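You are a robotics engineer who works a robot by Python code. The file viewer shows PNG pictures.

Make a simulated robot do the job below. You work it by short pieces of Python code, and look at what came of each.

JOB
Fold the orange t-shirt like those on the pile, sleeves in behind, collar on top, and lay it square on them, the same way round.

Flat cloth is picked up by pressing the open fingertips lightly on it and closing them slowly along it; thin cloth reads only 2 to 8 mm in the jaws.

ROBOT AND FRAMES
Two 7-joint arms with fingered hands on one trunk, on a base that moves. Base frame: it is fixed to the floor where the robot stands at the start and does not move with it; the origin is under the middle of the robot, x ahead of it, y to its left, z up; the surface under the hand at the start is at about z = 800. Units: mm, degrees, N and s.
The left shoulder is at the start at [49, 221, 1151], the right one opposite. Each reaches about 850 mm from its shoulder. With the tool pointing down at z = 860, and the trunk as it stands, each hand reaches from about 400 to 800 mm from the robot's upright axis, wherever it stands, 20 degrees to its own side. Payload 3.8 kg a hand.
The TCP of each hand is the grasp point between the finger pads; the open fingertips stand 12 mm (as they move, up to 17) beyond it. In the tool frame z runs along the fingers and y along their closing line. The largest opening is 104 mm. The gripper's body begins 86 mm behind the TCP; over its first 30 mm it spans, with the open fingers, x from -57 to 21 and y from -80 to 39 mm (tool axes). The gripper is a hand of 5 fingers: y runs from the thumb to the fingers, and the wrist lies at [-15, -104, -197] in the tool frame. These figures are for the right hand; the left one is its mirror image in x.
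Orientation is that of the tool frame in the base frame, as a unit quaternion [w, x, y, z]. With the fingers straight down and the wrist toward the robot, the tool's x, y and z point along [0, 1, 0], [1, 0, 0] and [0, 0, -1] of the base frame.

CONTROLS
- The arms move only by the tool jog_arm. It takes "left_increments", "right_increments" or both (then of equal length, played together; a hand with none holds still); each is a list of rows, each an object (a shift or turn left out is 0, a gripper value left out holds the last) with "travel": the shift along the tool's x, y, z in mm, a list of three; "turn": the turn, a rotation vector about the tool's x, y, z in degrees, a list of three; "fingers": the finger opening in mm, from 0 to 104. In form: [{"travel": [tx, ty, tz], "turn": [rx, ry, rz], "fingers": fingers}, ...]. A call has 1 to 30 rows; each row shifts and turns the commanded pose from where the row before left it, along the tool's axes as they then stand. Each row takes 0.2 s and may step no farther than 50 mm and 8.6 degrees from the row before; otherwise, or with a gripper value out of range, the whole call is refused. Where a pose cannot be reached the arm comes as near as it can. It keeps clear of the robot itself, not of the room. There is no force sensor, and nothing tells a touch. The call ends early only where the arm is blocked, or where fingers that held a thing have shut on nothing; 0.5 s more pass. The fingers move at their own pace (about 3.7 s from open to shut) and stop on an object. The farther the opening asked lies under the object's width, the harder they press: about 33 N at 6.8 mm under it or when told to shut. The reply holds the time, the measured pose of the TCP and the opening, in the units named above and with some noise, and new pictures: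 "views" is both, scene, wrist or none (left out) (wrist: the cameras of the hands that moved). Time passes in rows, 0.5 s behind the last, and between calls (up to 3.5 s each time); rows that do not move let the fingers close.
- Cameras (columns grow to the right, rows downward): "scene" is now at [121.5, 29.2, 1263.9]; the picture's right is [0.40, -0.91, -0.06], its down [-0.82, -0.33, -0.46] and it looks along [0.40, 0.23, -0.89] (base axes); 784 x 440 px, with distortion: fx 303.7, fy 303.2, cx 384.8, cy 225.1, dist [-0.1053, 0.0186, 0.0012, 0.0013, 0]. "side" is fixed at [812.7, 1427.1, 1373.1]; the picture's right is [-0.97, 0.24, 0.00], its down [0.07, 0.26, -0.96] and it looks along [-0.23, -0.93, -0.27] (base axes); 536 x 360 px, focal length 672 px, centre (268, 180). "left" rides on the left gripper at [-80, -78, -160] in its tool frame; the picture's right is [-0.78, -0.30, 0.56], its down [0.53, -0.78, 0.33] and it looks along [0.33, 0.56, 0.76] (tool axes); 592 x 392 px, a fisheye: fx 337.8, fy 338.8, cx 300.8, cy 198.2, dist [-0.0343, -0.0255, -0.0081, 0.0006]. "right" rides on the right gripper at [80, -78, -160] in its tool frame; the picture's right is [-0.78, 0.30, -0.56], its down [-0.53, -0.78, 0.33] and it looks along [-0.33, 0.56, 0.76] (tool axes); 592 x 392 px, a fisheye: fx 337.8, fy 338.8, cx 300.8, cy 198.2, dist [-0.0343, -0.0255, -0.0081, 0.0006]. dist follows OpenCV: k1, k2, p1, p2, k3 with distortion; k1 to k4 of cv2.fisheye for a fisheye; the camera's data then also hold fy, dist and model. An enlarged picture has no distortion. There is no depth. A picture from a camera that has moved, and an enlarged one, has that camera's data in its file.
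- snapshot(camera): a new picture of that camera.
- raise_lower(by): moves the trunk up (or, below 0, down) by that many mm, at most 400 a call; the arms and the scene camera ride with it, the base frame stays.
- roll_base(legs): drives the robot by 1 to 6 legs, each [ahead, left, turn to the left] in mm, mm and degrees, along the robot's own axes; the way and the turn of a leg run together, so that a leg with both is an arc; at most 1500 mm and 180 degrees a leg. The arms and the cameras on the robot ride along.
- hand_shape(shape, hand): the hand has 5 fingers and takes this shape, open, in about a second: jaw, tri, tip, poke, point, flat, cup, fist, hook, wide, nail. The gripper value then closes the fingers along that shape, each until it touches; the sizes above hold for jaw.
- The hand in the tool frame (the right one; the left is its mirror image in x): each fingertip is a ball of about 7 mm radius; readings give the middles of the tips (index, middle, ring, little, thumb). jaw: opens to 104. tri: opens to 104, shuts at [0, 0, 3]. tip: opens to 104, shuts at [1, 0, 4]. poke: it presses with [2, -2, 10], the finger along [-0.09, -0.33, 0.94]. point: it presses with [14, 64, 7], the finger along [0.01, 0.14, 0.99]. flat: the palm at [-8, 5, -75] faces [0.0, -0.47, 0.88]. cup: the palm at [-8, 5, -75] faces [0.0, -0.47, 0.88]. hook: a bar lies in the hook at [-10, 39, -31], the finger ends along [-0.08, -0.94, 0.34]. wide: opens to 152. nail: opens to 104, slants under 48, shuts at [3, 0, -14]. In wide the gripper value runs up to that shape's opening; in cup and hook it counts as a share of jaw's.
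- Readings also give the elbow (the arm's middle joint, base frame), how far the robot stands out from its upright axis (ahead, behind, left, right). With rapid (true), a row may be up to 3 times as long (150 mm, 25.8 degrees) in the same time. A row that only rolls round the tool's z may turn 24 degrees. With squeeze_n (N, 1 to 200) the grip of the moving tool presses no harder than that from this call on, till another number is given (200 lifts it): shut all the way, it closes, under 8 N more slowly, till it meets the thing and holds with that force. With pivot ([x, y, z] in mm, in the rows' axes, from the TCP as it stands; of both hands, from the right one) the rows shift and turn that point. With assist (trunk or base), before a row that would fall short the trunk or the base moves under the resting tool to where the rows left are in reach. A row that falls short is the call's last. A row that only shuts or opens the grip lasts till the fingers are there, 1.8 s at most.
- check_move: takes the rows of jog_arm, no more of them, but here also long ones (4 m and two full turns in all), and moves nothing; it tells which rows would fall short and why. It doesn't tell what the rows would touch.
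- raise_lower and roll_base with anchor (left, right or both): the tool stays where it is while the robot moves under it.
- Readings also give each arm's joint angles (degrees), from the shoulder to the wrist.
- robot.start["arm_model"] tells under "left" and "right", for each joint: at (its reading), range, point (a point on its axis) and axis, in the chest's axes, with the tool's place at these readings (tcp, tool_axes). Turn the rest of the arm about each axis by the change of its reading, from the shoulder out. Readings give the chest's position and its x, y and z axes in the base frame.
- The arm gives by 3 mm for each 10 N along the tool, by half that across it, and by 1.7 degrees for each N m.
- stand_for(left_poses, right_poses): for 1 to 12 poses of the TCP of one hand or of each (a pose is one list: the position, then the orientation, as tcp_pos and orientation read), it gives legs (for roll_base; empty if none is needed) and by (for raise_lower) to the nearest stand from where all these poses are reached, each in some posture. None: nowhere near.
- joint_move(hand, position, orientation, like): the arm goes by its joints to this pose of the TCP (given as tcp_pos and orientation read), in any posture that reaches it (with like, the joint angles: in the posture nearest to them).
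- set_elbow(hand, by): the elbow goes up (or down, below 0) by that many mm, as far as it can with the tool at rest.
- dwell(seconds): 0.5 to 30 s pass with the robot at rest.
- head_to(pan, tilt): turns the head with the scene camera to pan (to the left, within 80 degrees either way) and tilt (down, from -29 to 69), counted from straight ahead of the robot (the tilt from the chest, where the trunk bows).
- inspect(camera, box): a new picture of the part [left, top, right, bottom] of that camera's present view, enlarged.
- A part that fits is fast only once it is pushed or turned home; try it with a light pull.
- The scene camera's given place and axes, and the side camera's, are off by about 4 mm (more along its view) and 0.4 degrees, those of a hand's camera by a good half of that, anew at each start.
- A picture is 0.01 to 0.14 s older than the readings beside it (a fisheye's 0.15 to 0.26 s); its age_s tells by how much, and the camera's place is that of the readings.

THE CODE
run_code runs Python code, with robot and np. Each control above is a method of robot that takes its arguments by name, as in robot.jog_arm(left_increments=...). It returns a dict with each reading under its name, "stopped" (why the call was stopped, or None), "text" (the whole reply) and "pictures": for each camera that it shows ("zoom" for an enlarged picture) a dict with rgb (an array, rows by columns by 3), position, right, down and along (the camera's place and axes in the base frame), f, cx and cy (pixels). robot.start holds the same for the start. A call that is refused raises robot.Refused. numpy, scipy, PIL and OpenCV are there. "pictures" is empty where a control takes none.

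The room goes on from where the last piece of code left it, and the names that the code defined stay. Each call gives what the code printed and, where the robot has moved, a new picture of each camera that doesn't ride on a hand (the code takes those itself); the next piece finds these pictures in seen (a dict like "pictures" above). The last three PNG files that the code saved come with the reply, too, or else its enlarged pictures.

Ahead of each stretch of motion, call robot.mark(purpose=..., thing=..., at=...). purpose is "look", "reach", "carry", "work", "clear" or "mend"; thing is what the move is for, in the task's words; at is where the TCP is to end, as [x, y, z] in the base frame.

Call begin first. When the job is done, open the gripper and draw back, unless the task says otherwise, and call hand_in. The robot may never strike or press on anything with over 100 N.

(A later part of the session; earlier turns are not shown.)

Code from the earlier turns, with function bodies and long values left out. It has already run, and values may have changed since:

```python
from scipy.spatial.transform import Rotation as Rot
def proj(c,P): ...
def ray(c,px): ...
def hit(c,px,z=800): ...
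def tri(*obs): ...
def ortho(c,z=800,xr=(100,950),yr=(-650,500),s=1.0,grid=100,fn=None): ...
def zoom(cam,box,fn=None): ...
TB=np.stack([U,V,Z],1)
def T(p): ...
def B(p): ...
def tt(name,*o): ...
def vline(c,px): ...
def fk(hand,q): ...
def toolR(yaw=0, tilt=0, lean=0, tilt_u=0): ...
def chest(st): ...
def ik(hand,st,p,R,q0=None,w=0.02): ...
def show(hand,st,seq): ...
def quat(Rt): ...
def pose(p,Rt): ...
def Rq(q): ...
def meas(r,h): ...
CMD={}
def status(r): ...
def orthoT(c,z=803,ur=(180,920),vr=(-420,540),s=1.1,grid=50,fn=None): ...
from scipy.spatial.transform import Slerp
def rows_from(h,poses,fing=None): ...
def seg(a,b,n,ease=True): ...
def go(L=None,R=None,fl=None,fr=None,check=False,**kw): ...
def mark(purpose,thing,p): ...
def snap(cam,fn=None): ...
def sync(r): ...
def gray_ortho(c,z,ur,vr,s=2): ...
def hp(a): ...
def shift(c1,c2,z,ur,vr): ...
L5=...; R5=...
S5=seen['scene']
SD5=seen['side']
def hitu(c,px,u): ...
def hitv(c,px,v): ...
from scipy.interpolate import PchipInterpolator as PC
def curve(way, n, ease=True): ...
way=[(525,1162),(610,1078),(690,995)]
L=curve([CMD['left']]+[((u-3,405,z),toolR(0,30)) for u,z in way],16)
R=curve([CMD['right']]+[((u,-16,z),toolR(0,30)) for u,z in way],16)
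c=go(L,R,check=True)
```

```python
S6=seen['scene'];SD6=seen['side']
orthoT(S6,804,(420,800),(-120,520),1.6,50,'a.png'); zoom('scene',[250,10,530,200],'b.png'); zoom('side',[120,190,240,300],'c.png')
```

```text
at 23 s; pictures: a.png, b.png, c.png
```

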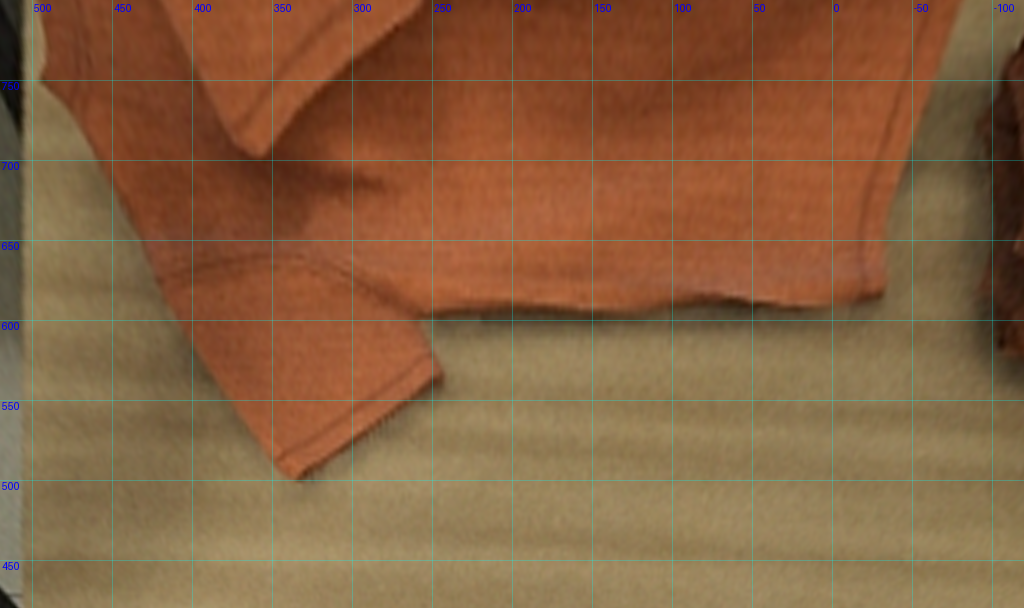

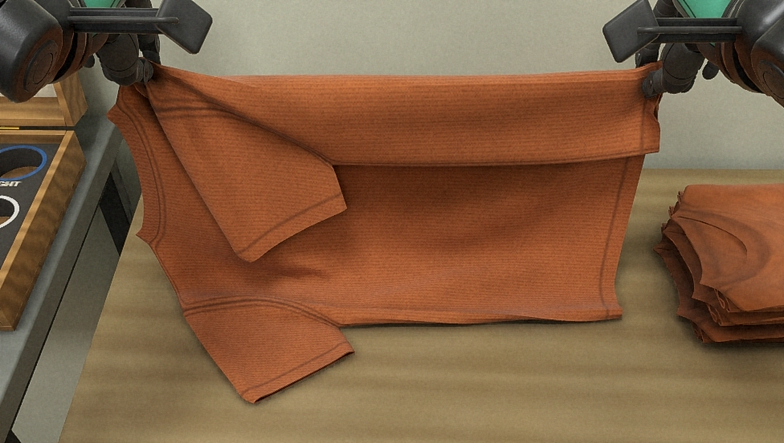

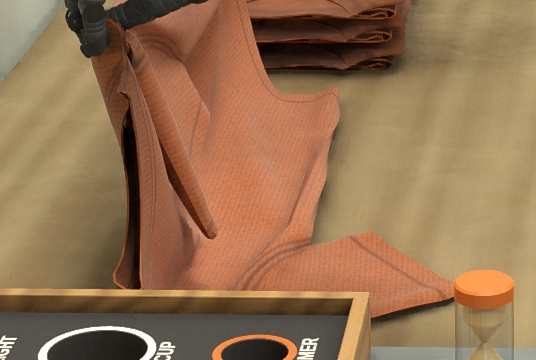

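```python
way=[(700,970),(682,952),(650,938),(620,920)]
L=curve([CMD['left']]+[((u-3,405,z),toolR(0,30)) for u,z in way],9);R=curve([CMD['right']]+[((u,-16,z),toolR(0,30)) for u,z in way],9)
mark('work','orange t-shirt',(620,-16,920))
r=go(L,R)
L7=snap('left','a.png');zoom('scene',[240,30,540,220],'b.png');zoom('side',[120,170,260,310],'c.png')
```

```text
t 25.4 stopped None
left [634.9 406.5 931.8] dev [17.9  1.5 11.8] 0.3deg grip 5.6 elbow [183.3 607.1 976.1] q [45.4, 39.4, -39.1, 101.9, 8.2, -54.7, 48.2]
right [641.8 -15.  934.7] dev [21.8  1.  14.7] 0.3deg grip 0.5 elbow [ 194.7 -231.6 1089.9] q [77.7, 56.1, -80.3, 99.7, -164.3, 45.2, -106.8]
base [-28.2 214.2] -0.1 chest [ -20.1  216.2 1155.4] 7.9
at 27 s; pictures: scene, side, a.png, b.png, c.png
```

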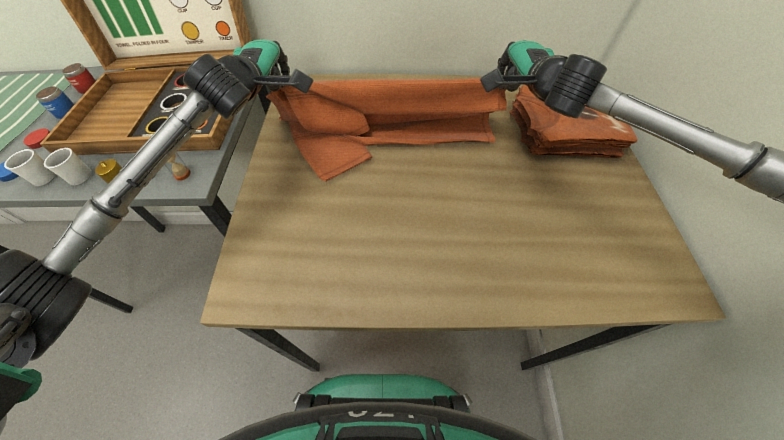

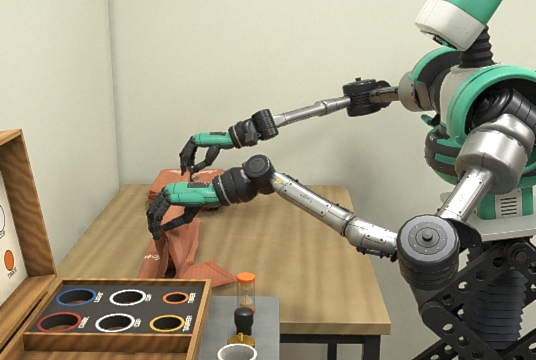

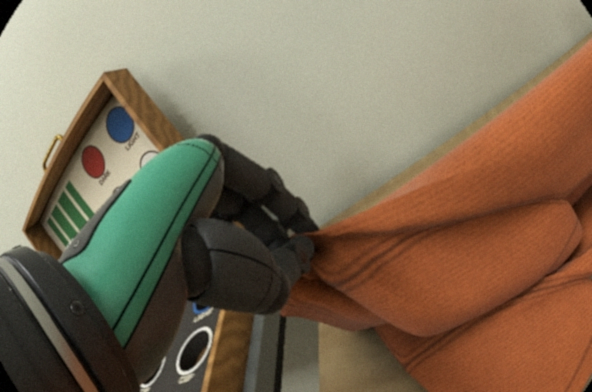

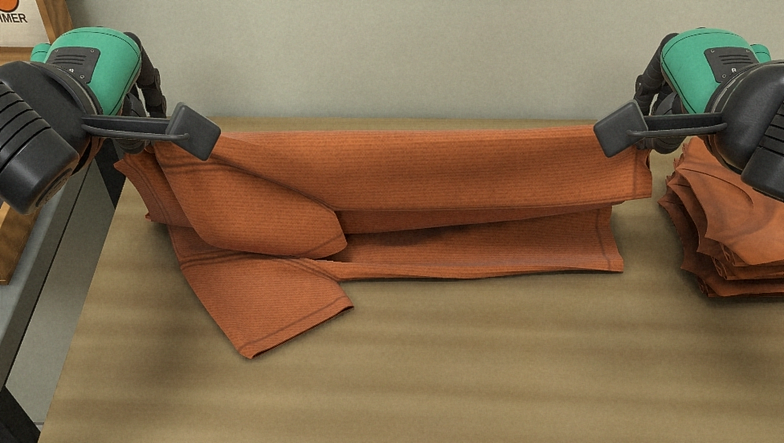

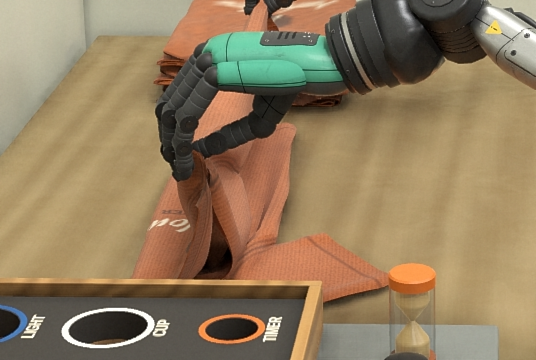

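```python
print(r['text'])
c=robot.check_move(left_increments=[{'travel':[0,0,0]}],right_increments=[{'travel':[0,0,0]}]); print(c['text'])
for h in ('left','right'):
    c=snap(h); Rt=toolR(0,30); off=np.array([-80 if h=='left' else 80,-78,-160.])
    print(h,(TB.T@c['position']-Rt@off).round(1))
```

```text
clock: 25.4
left_tcp_pos: [718.5, 228.3, 931.8]
left_orientation: [0.208, 0.767, 0.587, 0.157]
left_grip_width: 5.6
left_shape: jaw
left_fingertips: [[-6.4, 15.5, 3.0], [11.8, 6.2, 2.4], [27.3, 5.4, 0.3], [42.4, 8.0, -11.5], [-0.4, 4.8, -3.1]]
left_joint angles: [45.4, 39.4, -39.1, 101.9, 8.2, -54.7, 48.2]
left_elbow: [334.2, 539.0, 976.1]
right_tcp_pos: [616.1, -180.6, 934.7]
right_orientation: [0.204, 0.766, 0.589, 0.156]
right_grip_width: 0.5
right_shape: jaw
right_fingertips: [[7.3, 12.2, 4.6], [-12.1, 6.1, 3.7], [-27.1, 3.1, 1.8], [-41.7, 3.8, -12.4], [1.6, 0.1, -0.1]]
right_joint angles: [77.7, 56.1, -80.3, 99.7, -164.3, 45.2, -106.8]
right_elbow: [128.1, -274.1, 1089.9]
right hand out of reach, approached as far as the arm can: row 7 (row 7: joint 5 at its end (1 is at the shoulder); short by 5.0 mm and 1.0 degrees)
left joints allow a turn about the tool's z of: [200.0, -170.0]
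right joints allow a turn about the tool's z of: [0.0, -30.0]
trunk travel left (down, up): [-229.0, 227.0]
robot x, y, heading: [28.2, 214.2, -15.1]
stands out: [700.0, 340.0, 470.0, 520.0]
chest position: [36.5, 214.0, 1155.4]
chest axes: [[0.956, -0.2592, -0.1377], [0.2617, 0.9651, 0.0001], [0.1329, -0.0361, 0.9905]]
head pan, tilt: [0.1, 50.1]
every row is in reach
left fingertips at the last pose, as now bent (base frame): [[733.0, 219.0, 936.0], [728.0, 238.0, 933.0], [731.0, 253.0, 934.0], [731.0, 269.0, 946.0], [721.0, 227.0, 937.0]]
right fingertips at the last pose, as now bent (base frame): [[630.0, -177.0, 937.0], [619.0, -194.0, 935.0], [612.0, -208.0, 936.0], [603.0, -221.0, 948.0], [617.0, -179.0, 935.0]]
left [634.2 407.4 930.3]
right [642.  -14.5 934.8]
at 27 s; pictures: scene, side
```

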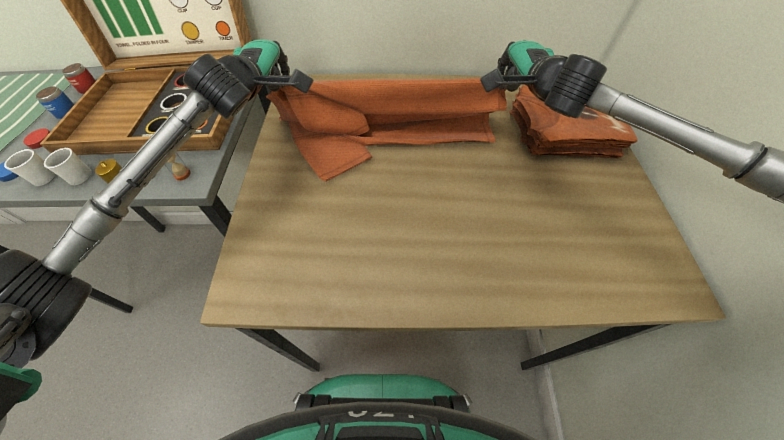

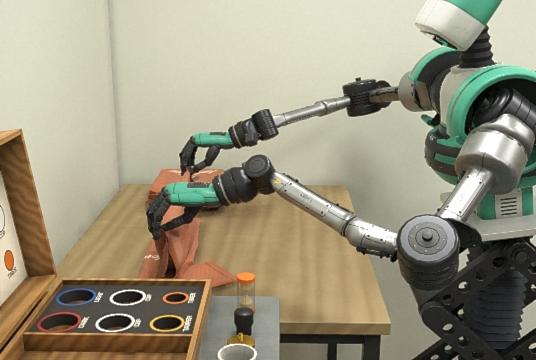

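```python
sync(r)
CMD['left']=(CMD['left'][0]-[0,1.5,0],CMD['left'][1]);CMD['right']=(CMD['right'][0]-[0,1.3,0],CMD['right'][1])
way=[(615,905,20),(590,878,14),(555,850,10)]
fin=[(523,826,8)]
def mk(way,n,ease=True):
    return curve([CMD['left']]+[((u-3,405,z),toolR(0,t)) for u,z,t in way],n,ease),curve([CMD['right']]+[((u,-16,z),toolR(0,t)) for u,z,t in way],n,ease)
c=go(*mk(way+fin,12),check=True)
if 'every row' in c['text']:
    mark('work','orange t-shirt',(555,-16,850))
    r=go(*mk(way,8)); print([l for l in r['text'].split('\n') if 'reach' in l])
    L8=snap('left');R8=snap('right','a.png');zoom('scene',[230,60,550,230],'b.png');zoom('side',[130,180,290,310],'c.png')
```

```text
every row is in reach
left fingertips at the last pose, as now bent (base frame): [[622.0, 248.0, 824.0], [617.0, 268.0, 825.0], [620.0, 283.0, 827.0], [624.0, 297.0, 839.0], [612.0, 256.0, 830.0]]
right fingertips at the last pose, as now bent (base frame): [[515.0, -146.0, 824.0], [504.0, -163.0, 825.0], [497.0, -177.0, 826.0], [492.0, -191.0, 839.0], [501.0, -148.0, 827.0]]
t 28.7 stopped None
left [551.4 406.4 850.1] dev [-0.6  1.4  0.1] 0.6deg grip 5.6 elbow [161.2 622.9 973.9] q [40.7, 43.4, -40.8, 107.5, 22.2, -68.2, 45.7]
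right [553.9 -14.9 851. ] dev [-1.1  1.1  1. ] 0.4deg grip 0.5 elbow [ 176.4 -244.6 1090.8] q [76.3, 60.4, -84.7, 106.7, -145.9, 52.6, -115.3]
base [-28.1 214.2] -0.1 chest [ -20.6  215.9 1156.1] 7.9
[]
at 29 s; pictures: scene, side, a.png, b.png, c.png
```

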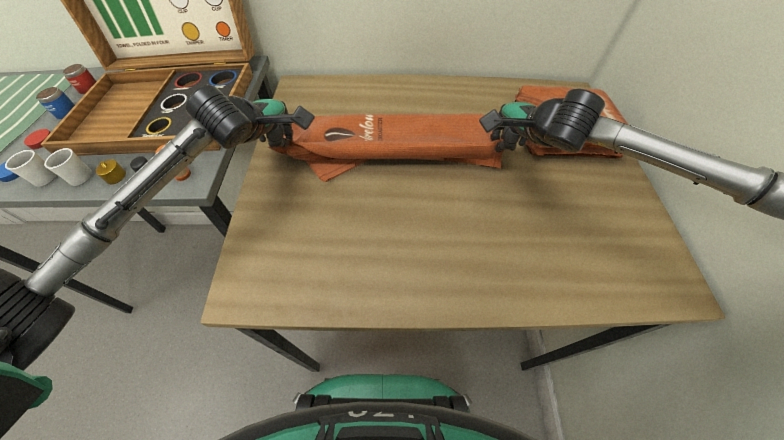

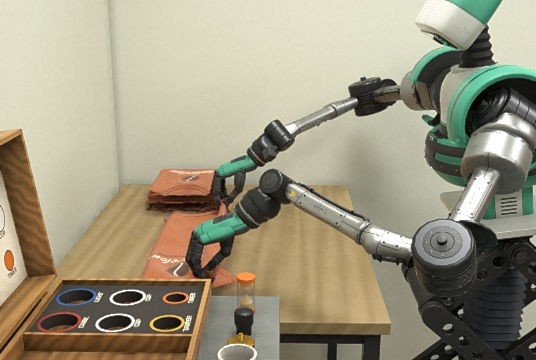

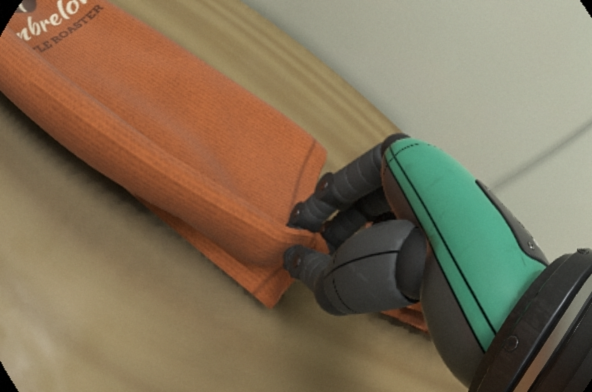

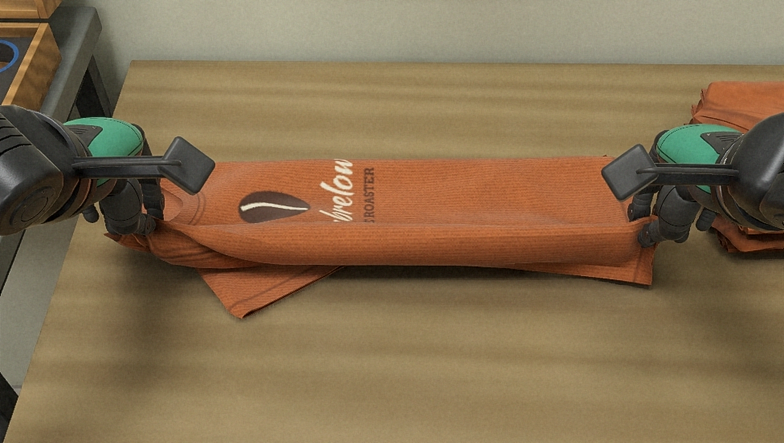

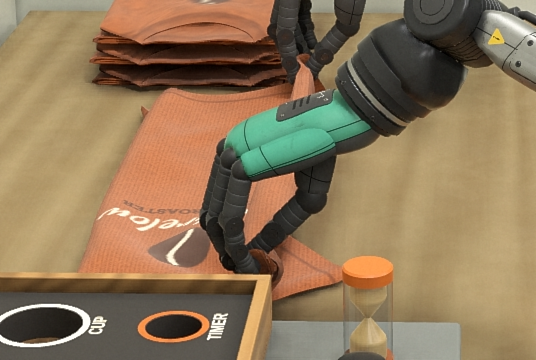

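```python
S8=seen['scene'];SD8=seen['side']
zr=zoom('right',[110,130,340,330],'a.png');zs=zoom('scene',[420,100,540,185],'b.png')
orthoT(S8,804,(420,800),(-120,520),1.6,50,'c.png')
tt('near hem corner',(S8,(501.5,168)),(R8,(272,308)))
print(T(hit(R8,(272,308),804)),T(hit(S8,(501.5,168),804)))
```

```text
near hem corner [ 518.5 -176.7  793.8] [546.6 -36.5 793.8] [1.6, 1.6]
[542. -33. 804.] [536.5 -29.3 804. ]
at 29 s; pictures: a.png, b.png, c.png
```

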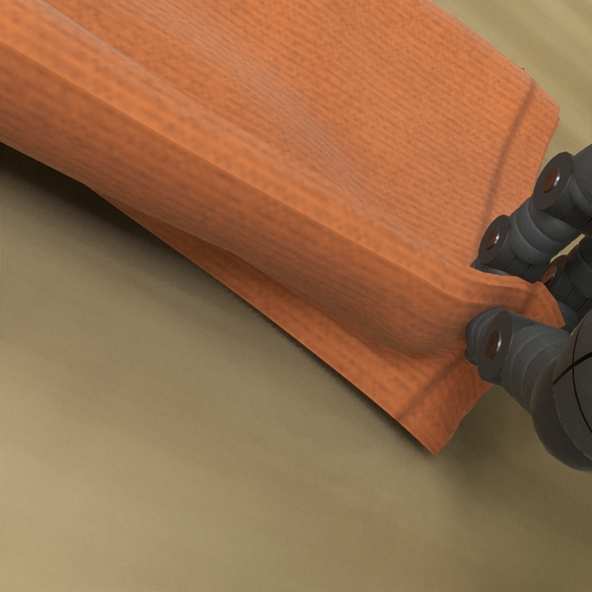

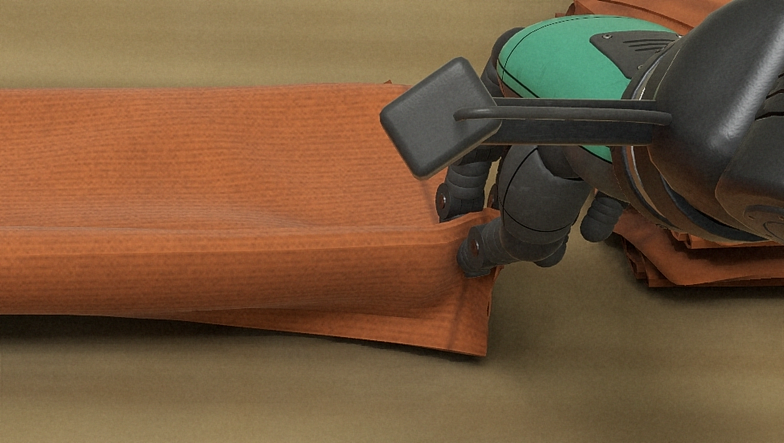

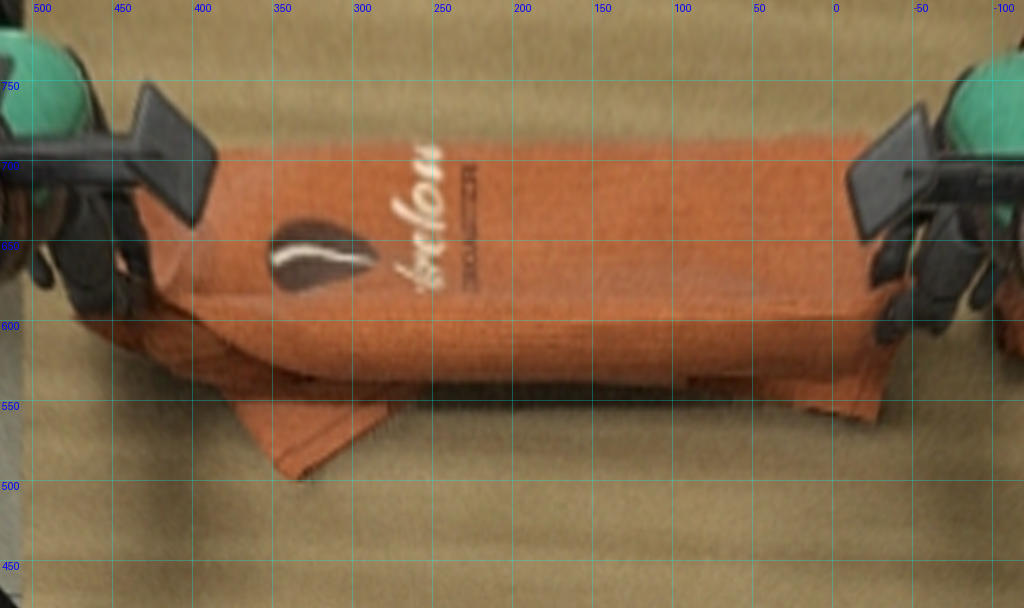

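```python
L=curve([CMD['left'],((533,405,851),toolR(0,10)),((516,405,845),toolR(0,10))],6)
R=curve([CMD['right'],((540,-16,863),toolR(0,12)),((516,-16,856),toolR(0,12))],6)
c=go(L,R,check=True)
if 'every row' in c['text']:
    mark('work','orange t-shirt',(516,-16,856))
    r=go(L,R)
    L9=snap('left','a.png');R9=snap('right');zoom('right',[110,130,340,330],'c.png');zoom('scene',[230,60,550,230],'b.png')
```

```text
every row is in reach
left fingertips at the last pose, as now bent (base frame): [[618.0, 249.0, 843.0], [613.0, 269.0, 844.0], [616.0, 284.0, 846.0], [620.0, 298.0, 858.0], [609.0, 257.0, 849.0]]
right fingertips at the last pose, as now bent (base frame): [[508.0, -144.0, 855.0], [497.0, -161.0, 855.0], [490.0, -175.0, 857.0], [485.0, -189.0, 870.0], [495.0, -146.0, 857.0]]
t 31.0 stopped None
left [515.7 405.8 845.2] dev [-0.3  0.8  0.2] 0.6deg grip 5.6 elbow [138.5 638.5 973.9] q [35.3, 47.4, -39.7, 115.3, 20.4, -69.4, 49.5]
right [515.3 -15.2 856.6] dev [-0.7  0.8  0.6] 0.6deg grip 0.5 elbow [ 149.1 -262.5 1095.9] q [73.9, 66.7, -84.4, 116.9, -151.7, 54.5, -109.8]
base [-28.1 214.2] -0.1 chest [ -20.5  216.1 1156.1] 7.9
at 31 s; pictures: scene, side, a.png, c.png, b.png
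```

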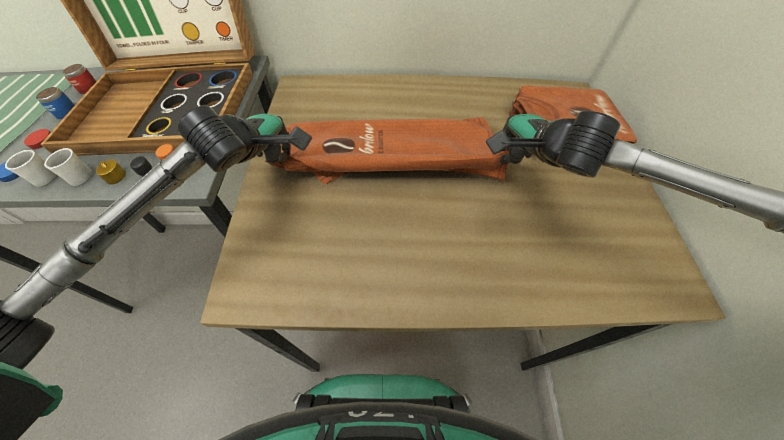

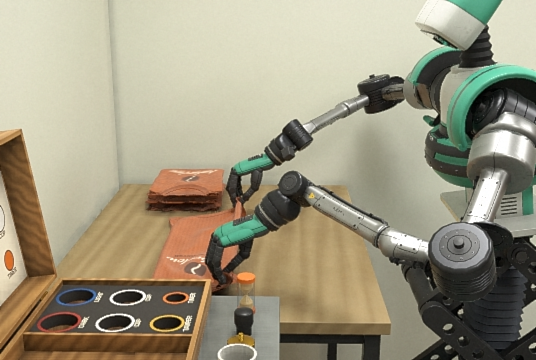

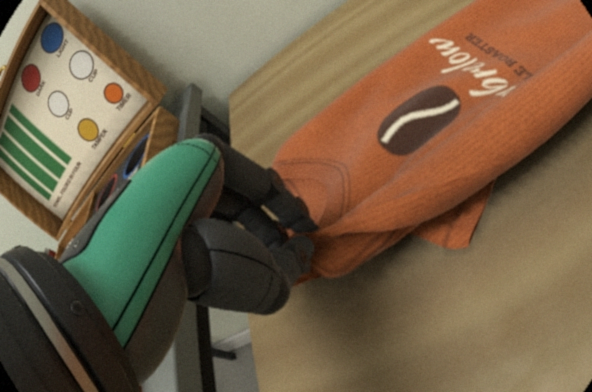

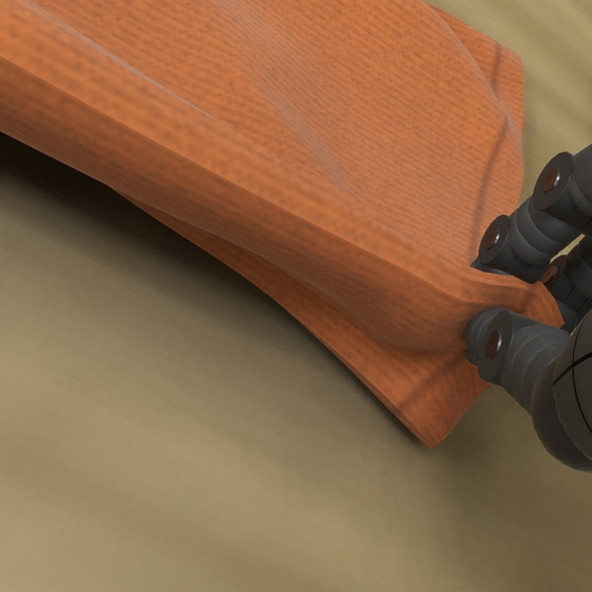

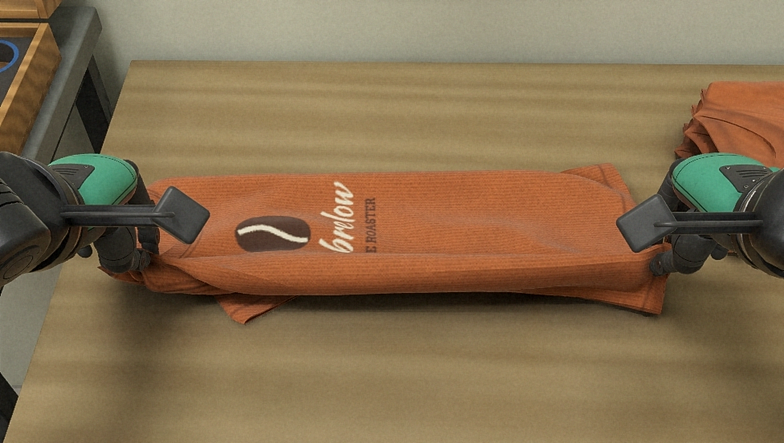

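```python
S9=seen['scene'];SD9=seen['side']
zoom('right',[190,60,370,240],'a.png');zoom('side',[150,185,260,260],'b.png');zoom('scene',[440,105,530,190],'c.png')
```

```text
at 31 s; pictures: a.png, b.png, c.png
```

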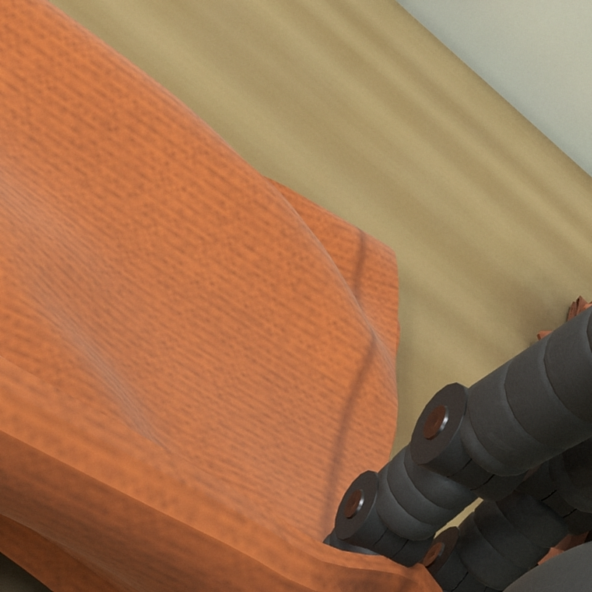

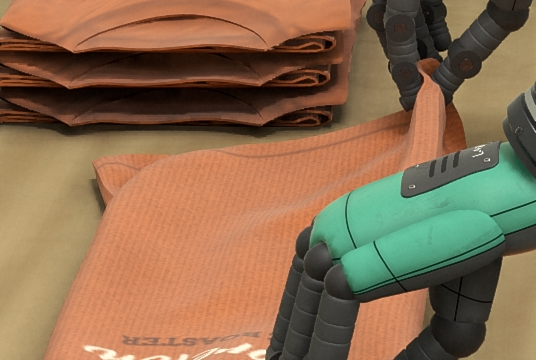

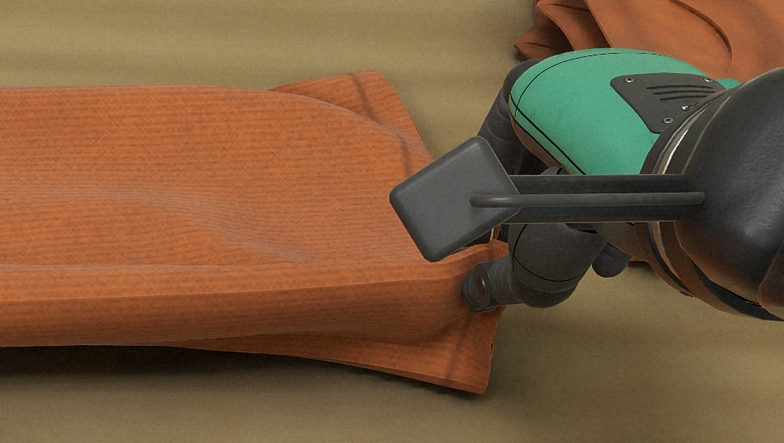

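```python
R=seg(CMD['right'],((531,-16,886),toolR(0,17)),5)
c=go(None,R,check=True)
if 'every row' in c['text']:
    mark('mend','orange t-shirt',(531,-16,886))
    r=go(None,R)
    R10=snap('right','a.png');zoom('side',[150,175,270,260],'b.png');zoom('scene',[380,90,540,195],'c.png')
```

```text
every row is in reach
right fingertips at the last pose, as now bent (base frame): [[523.0, -148.0, 886.0], [512.0, -165.0, 886.0], [505.0, -179.0, 887.0], [498.0, -192.0, 900.0], [509.0, -150.0, 887.0]]
t 32.5 stopped None
left [515.8 405.7 845.3] dev [-0.2  0.7  0.3] 0.6deg grip 5.6 elbow [138.5 638.5 973.9] q [35.4, 47.4, -39.7, 115.3, 20.4, -69.4, 49.5]
right [530.3 -15.2 887.3] dev [-0.7  0.8  1.3] 0.3deg grip 0.5 elbow [ 147.3 -263.9 1100.1] q [74.7, 67.3, -82.5, 118.1, -155.0, 54.2, -108.3]
base [-28.1 214.2] -0.1 chest [ -20.6  216.  1156.1] 7.9
at 33 s; pictures: scene, side, a.png, b.png, c.png
```

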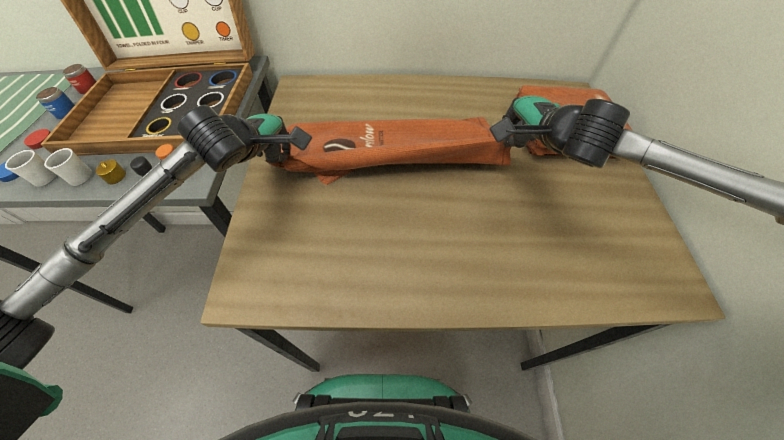

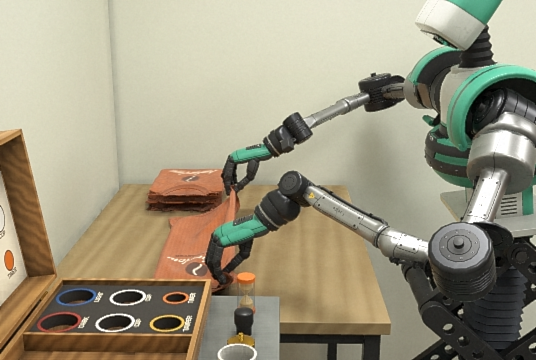

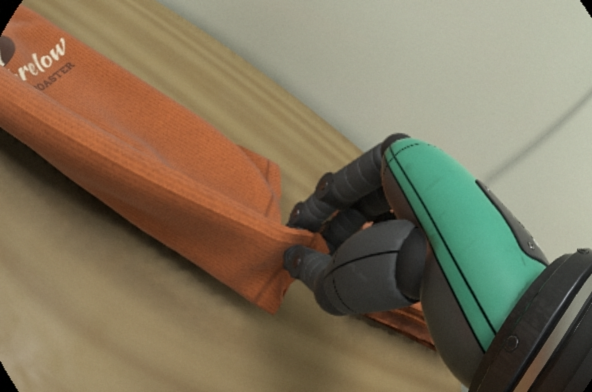

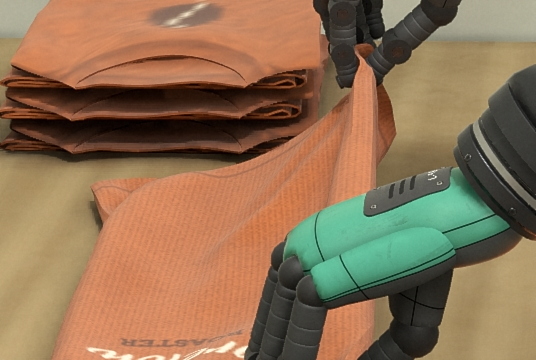

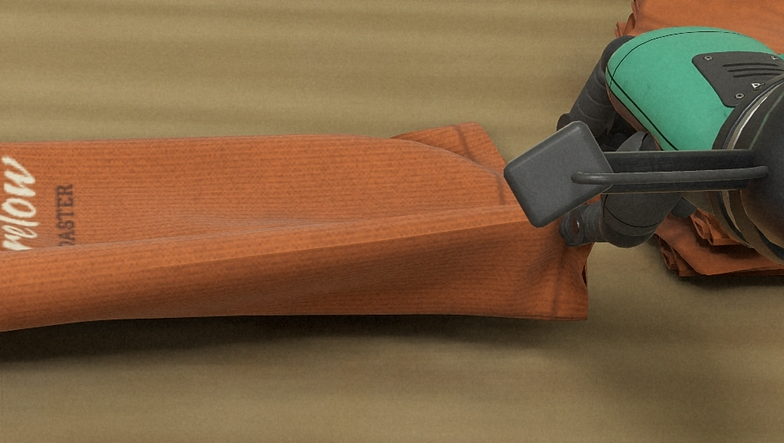

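```python
Lend=((517,405,826),toolR(0,14))
L=seg(CMD['left'],Lend,4); 
R=seg(CMD['right'],((548,-16,880),toolR(0,22)),3)
R+=curve([R[-1],((533,-16,861),toolR(0,21)),((514,-16,846),toolR(0,19))],8)
L+=[L[-1]]*(len(R)-len(L))
c=go(L,R,check=True)
if 'every row' in c['text']:
    mark('work','orange t-shirt',(514,-16,846))
    r=go(L,R); print([l for l in r['text'].split('\n') if 'reach' in l])
    R11=snap('right','a.png');L11=snap('left','b.png');zoom('scene',[230,60,550,230],'c.png')
```

```text
right hand would fall short: row 7 (row 7: joint 5 at its end (1 is at the shoulder); short by 9.0 mm and 1.0 degrees; another posture of the arm reaches the last pose; with assist the robot looks for a place from which the rows are in reach)
left fingertips at the last pose, as now bent (base frame): [[619.0, 249.0, 825.0], [614.0, 269.0, 825.0], [617.0, 283.0, 827.0], [620.0, 298.0, 839.0], [609.0, 256.0, 830.0]]
right fingertips at the last pose, as now bent (base frame): [[507.0, -144.0, 846.0], [496.0, -161.0, 846.0], [488.0, -174.0, 847.0], [481.0, -188.0, 860.0], [493.0, -146.0, 847.0]]
at 33 s; pictures: scene, side
```

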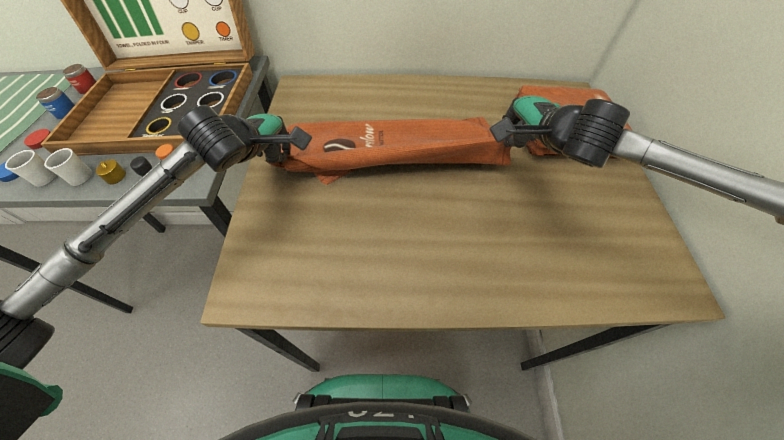

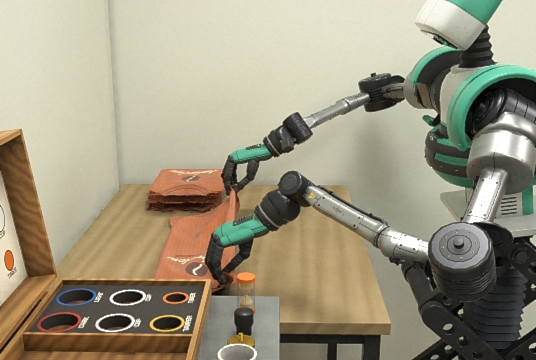

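```python
def ok(L,R):
    a={}
    if L is not None: a['left_increments']=rows_from('left',L)
    if R is not None: a['right_increments']=rows_from('right',R)
    return robot.check_move(**a)['text'].split('\n')[0][:110]
for yaw in (-8,0,10,20):
  for lean in (-10,0,10):
    best=None
    for t in (14,17,20,23,26,30):
        R=seg(CMD['right'],((548,-16,880),toolR(yaw,t,lean)),3)
        R+=curve([R[-1],((533,-16,861),toolR(yaw,t,lean)),((514,-16,846),toolR(yaw,t,lean))],6)
        if 'every' in ok(None,R): best=t
        else: break
    print(yaw,lean,best)
```

```text
-8 -10 23
-8 0 17
-8 10 17
0 -10 17
0 0 17
0 10 30
10 -10 17
10 0 30
10 10 30
20 -10 30
20 0 30
20 10 30
at 33 s; pictures: scene, side
```

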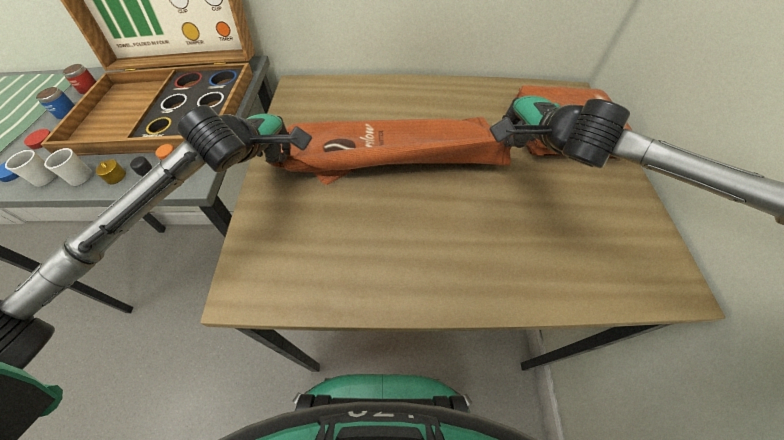

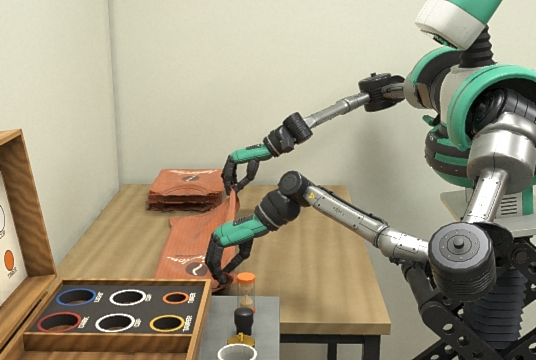

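```python
Lend=((517,405,826),toolR(0,18))
L=seg(CMD['left'],Lend,5); 
R=seg(CMD['right'],((545,-16,880),toolR(15,30)),5)
R+=curve([R[-1],((531,-16,861),toolR(15,30)),((514,-16,844),toolR(15,30))],7)
L+=[L[-1]]*(len(R)-len(L))
ext=seg(R[-1],((516,-16,826),toolR(12,28)),3)
print(ok(L+[L[-1]]*3,R+ext))
if 'every row' in ok(L,R):
    mark('work','orange t-shirt',(514,-16,844))
    r=go(L,R); print([l for l in r['text'].split('\n') if 'reach' in l])
    R11=snap('right','a.png');L11=snap('left','b.png');zoom('scene',[230,60,550,230],'c.png')
```

```text
every row is in reach
t 35.7 stopped None
left [517.2 405.9 826.4] dev [0.2 0.9 0.4] 0.6deg grip 5.6 elbow [114.4 642.4 965.1] q [28.7, 48.3, -40.4, 116.4, 7.4, -60.7, 55.9]
right [513.2 -15.3 844.7] dev [-0.8  0.7  0.7] 0.3deg grip 0.5 elbow [  47.3 -238.9  976. ] q [8.5, 55.1, -20.1, 117.2, -164.1, 30.2, -141.5]
base [-28.1 214.2] -0.1 chest [ -20.7  216.1 1156.6] 7.8
[]
at 36 s; pictures: scene, side, a.png, b.png, c.png
```

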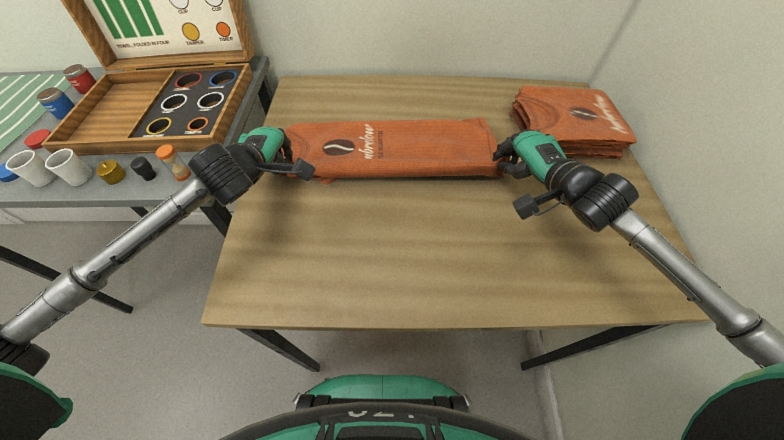

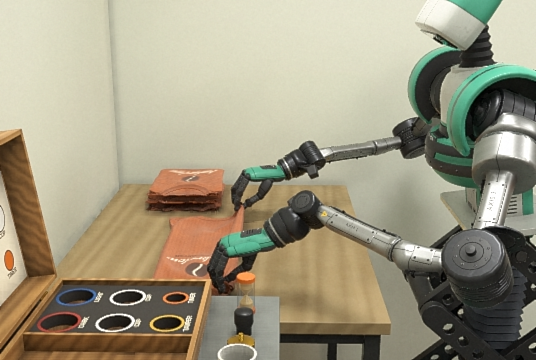

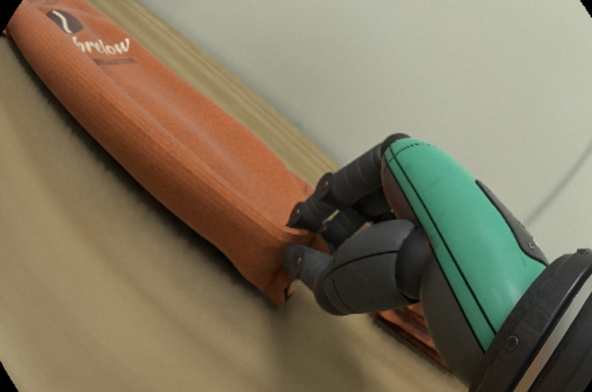

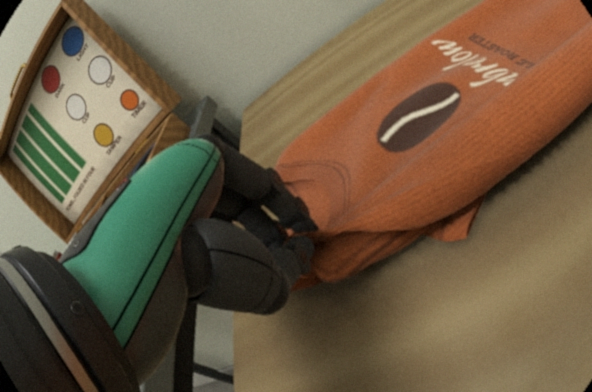

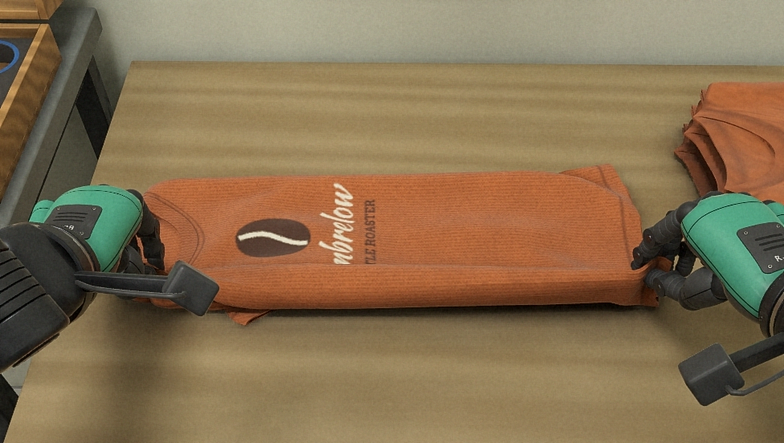

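```python
S11=seen['scene'];SD11=seen['side']
orthoT(S11,815,(420,800),(-120,520),1.6,50,'a.png');zoom('right',[180,160,360,340],'b.png');zoom('side',[140,190,290,300],'c.png')
```

```text
at 36 s; pictures: a.png, b.png, c.png
```

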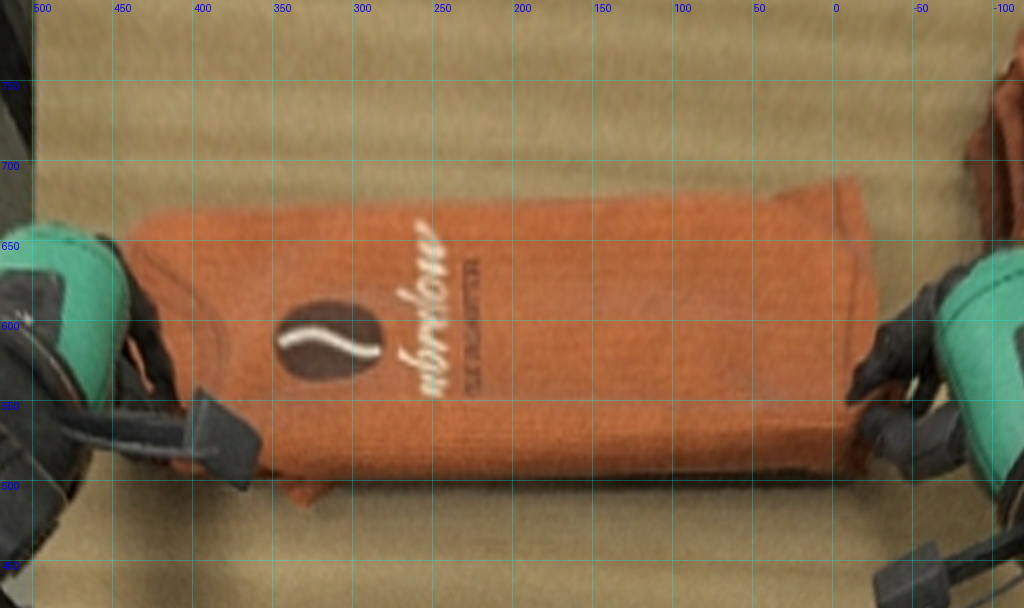

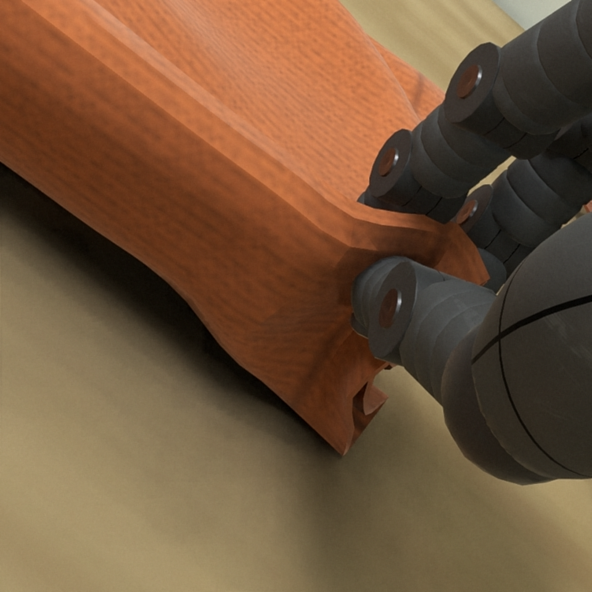

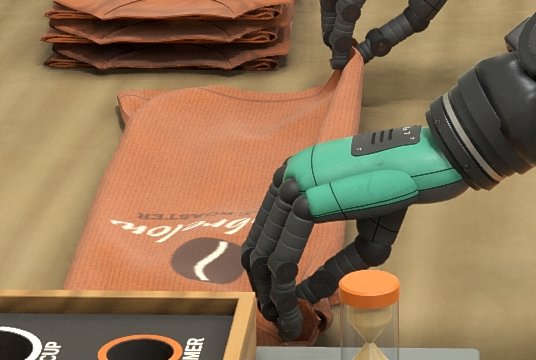

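```python
L=seg(CMD['left'],((508,405,824),toolR(0,22)),4); R=seg(CMD['right'],((505,-16,826),toolR(12,28)),4)
L2_=seg(L[-1],((497,405,828),toolR(0,22)),7,False); R2_=seg(R[-1],((494,-16,831),toolR(12,26)),7,False)
L3_=curve([L2_[-1],((470,405,838),toolR(0,20)),((450,405,900),toolR(0,10))],7); R3_=curve([R2_[-1],((468,-16,840),toolR(12,20)),((450,-16,900),toolR(5,8))],7)
f=list(np.linspace(12,34,5))+[34]*9
print(ok(L+L2_+L3_,R+R2_+R3_))
if 'every' in ok(L+L2_+L3_,R+R2_+R3_):
    mark('work','orange t-shirt',(505,-16,826))
    r=go(L,R)
    mark('clear','orange t-shirt',(450,-16,900))
    r=go(L2_+L3_,R2_+R3_,f,f); print([l for l in r['text'].split('\n') if 'reach' in l])
    R12=snap('right','a.png');L12=snap('left','b.png');S12=snap('scene');orthoT(S12,812,(420,800),(-120,520),1.6,50,'c.png')
```

```text
every row is in reach
t 36.9 stopped None
left [507.8 406.5 824.1] dev [-0.2  1.5  0.1] 0.3deg grip 5.6 elbow [ 98.7 647.5 962.9] q [24.0, 49.8, -39.7, 119.0, -0.3, -57.5, 60.6]
right [503.9 -15.5 826.6] dev [-1.1  0.5  0.6] 0.4deg grip 0.7 elbow [  28.4 -206.7  938.9] q [3.0, 45.0, -13.3, 117.7, -163.8, 35.5, -151.0]
base [-28.1 214.2] -0.1 chest [ -20.7  216.1 1156.5] 7.8
t 40.2 stopped None
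left [450.3 405.8 900.3] dev [0.3 0.8 0.3] 0.4deg grip 33.8 elbow [112.7 668.7 998.1] q [31.1, 55.9, -34.0, 132.8, 24.3, -78.4, 54.5]
right [450.1 -15.7 901.8] dev [0.1 0.3 1.8] 0.4deg grip 34.0 elbow [  74.9 -229.4  971.9] q [17.0, 51.5, -13.3, 130.9, -147.4, 75.9, -144.8]
base [-28.1 214.2] -0.1 chest [ -20.7  216.1 1157. ] 7.8
[]
at 40 s; pictures: scene, side, a.png, b.png, c.png
```

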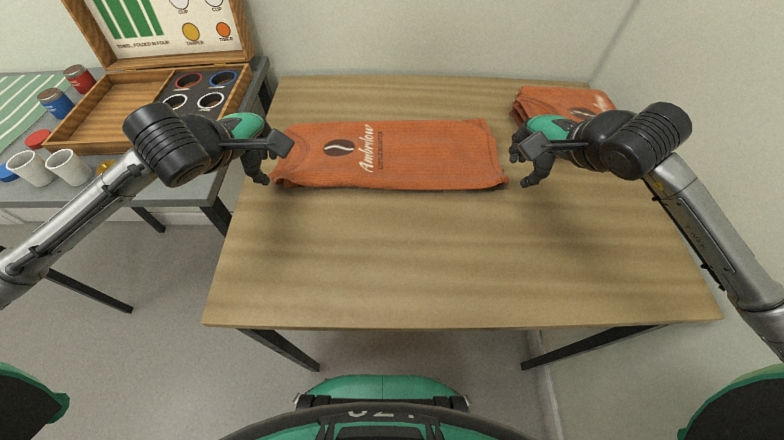

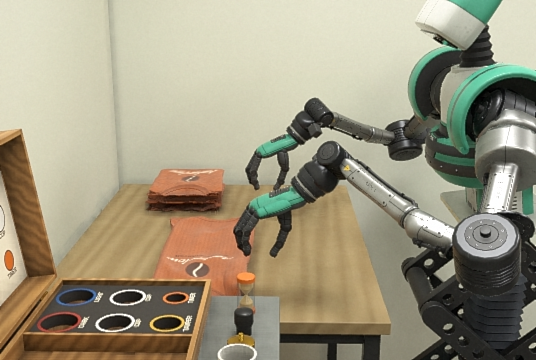

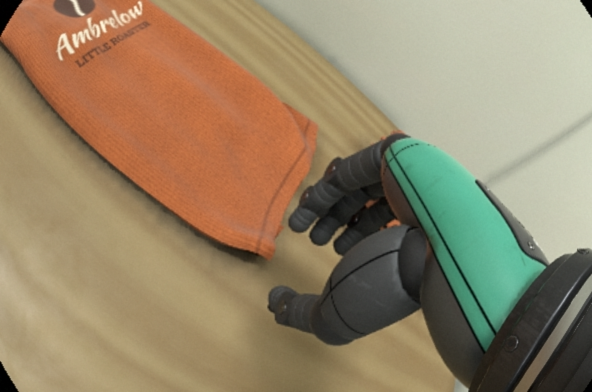

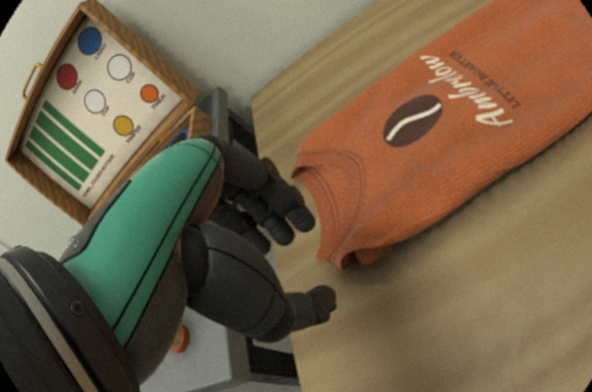

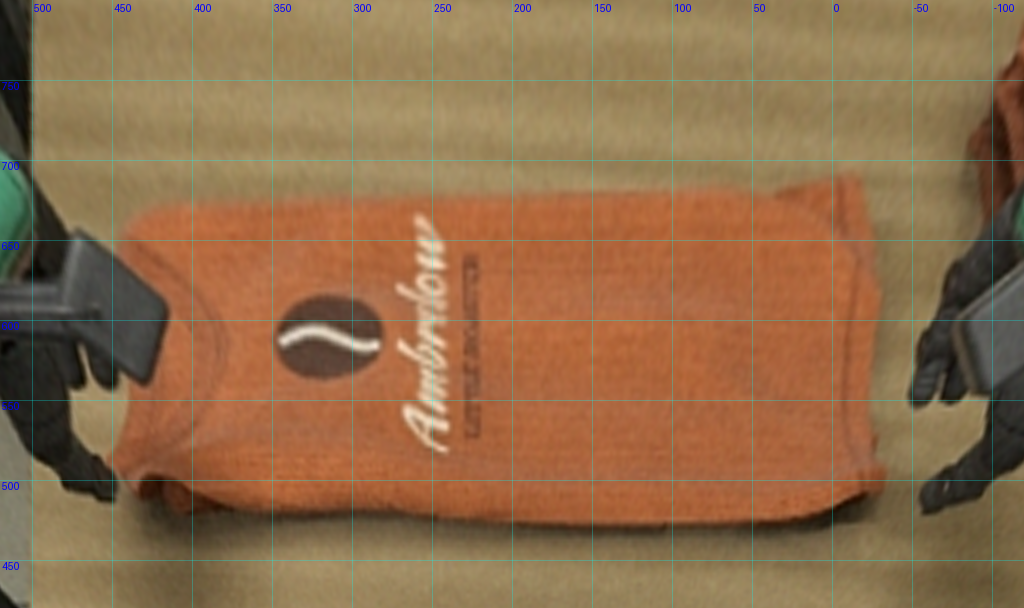

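```python
zoom('left',[270,130,450,300],'a.png');zoom('right',[170,90,350,280],'b.png');zoom('side',[140,200,275,290],'c.png')
```

```text
at 40 s; pictures: a.png, b.png, c.png
```

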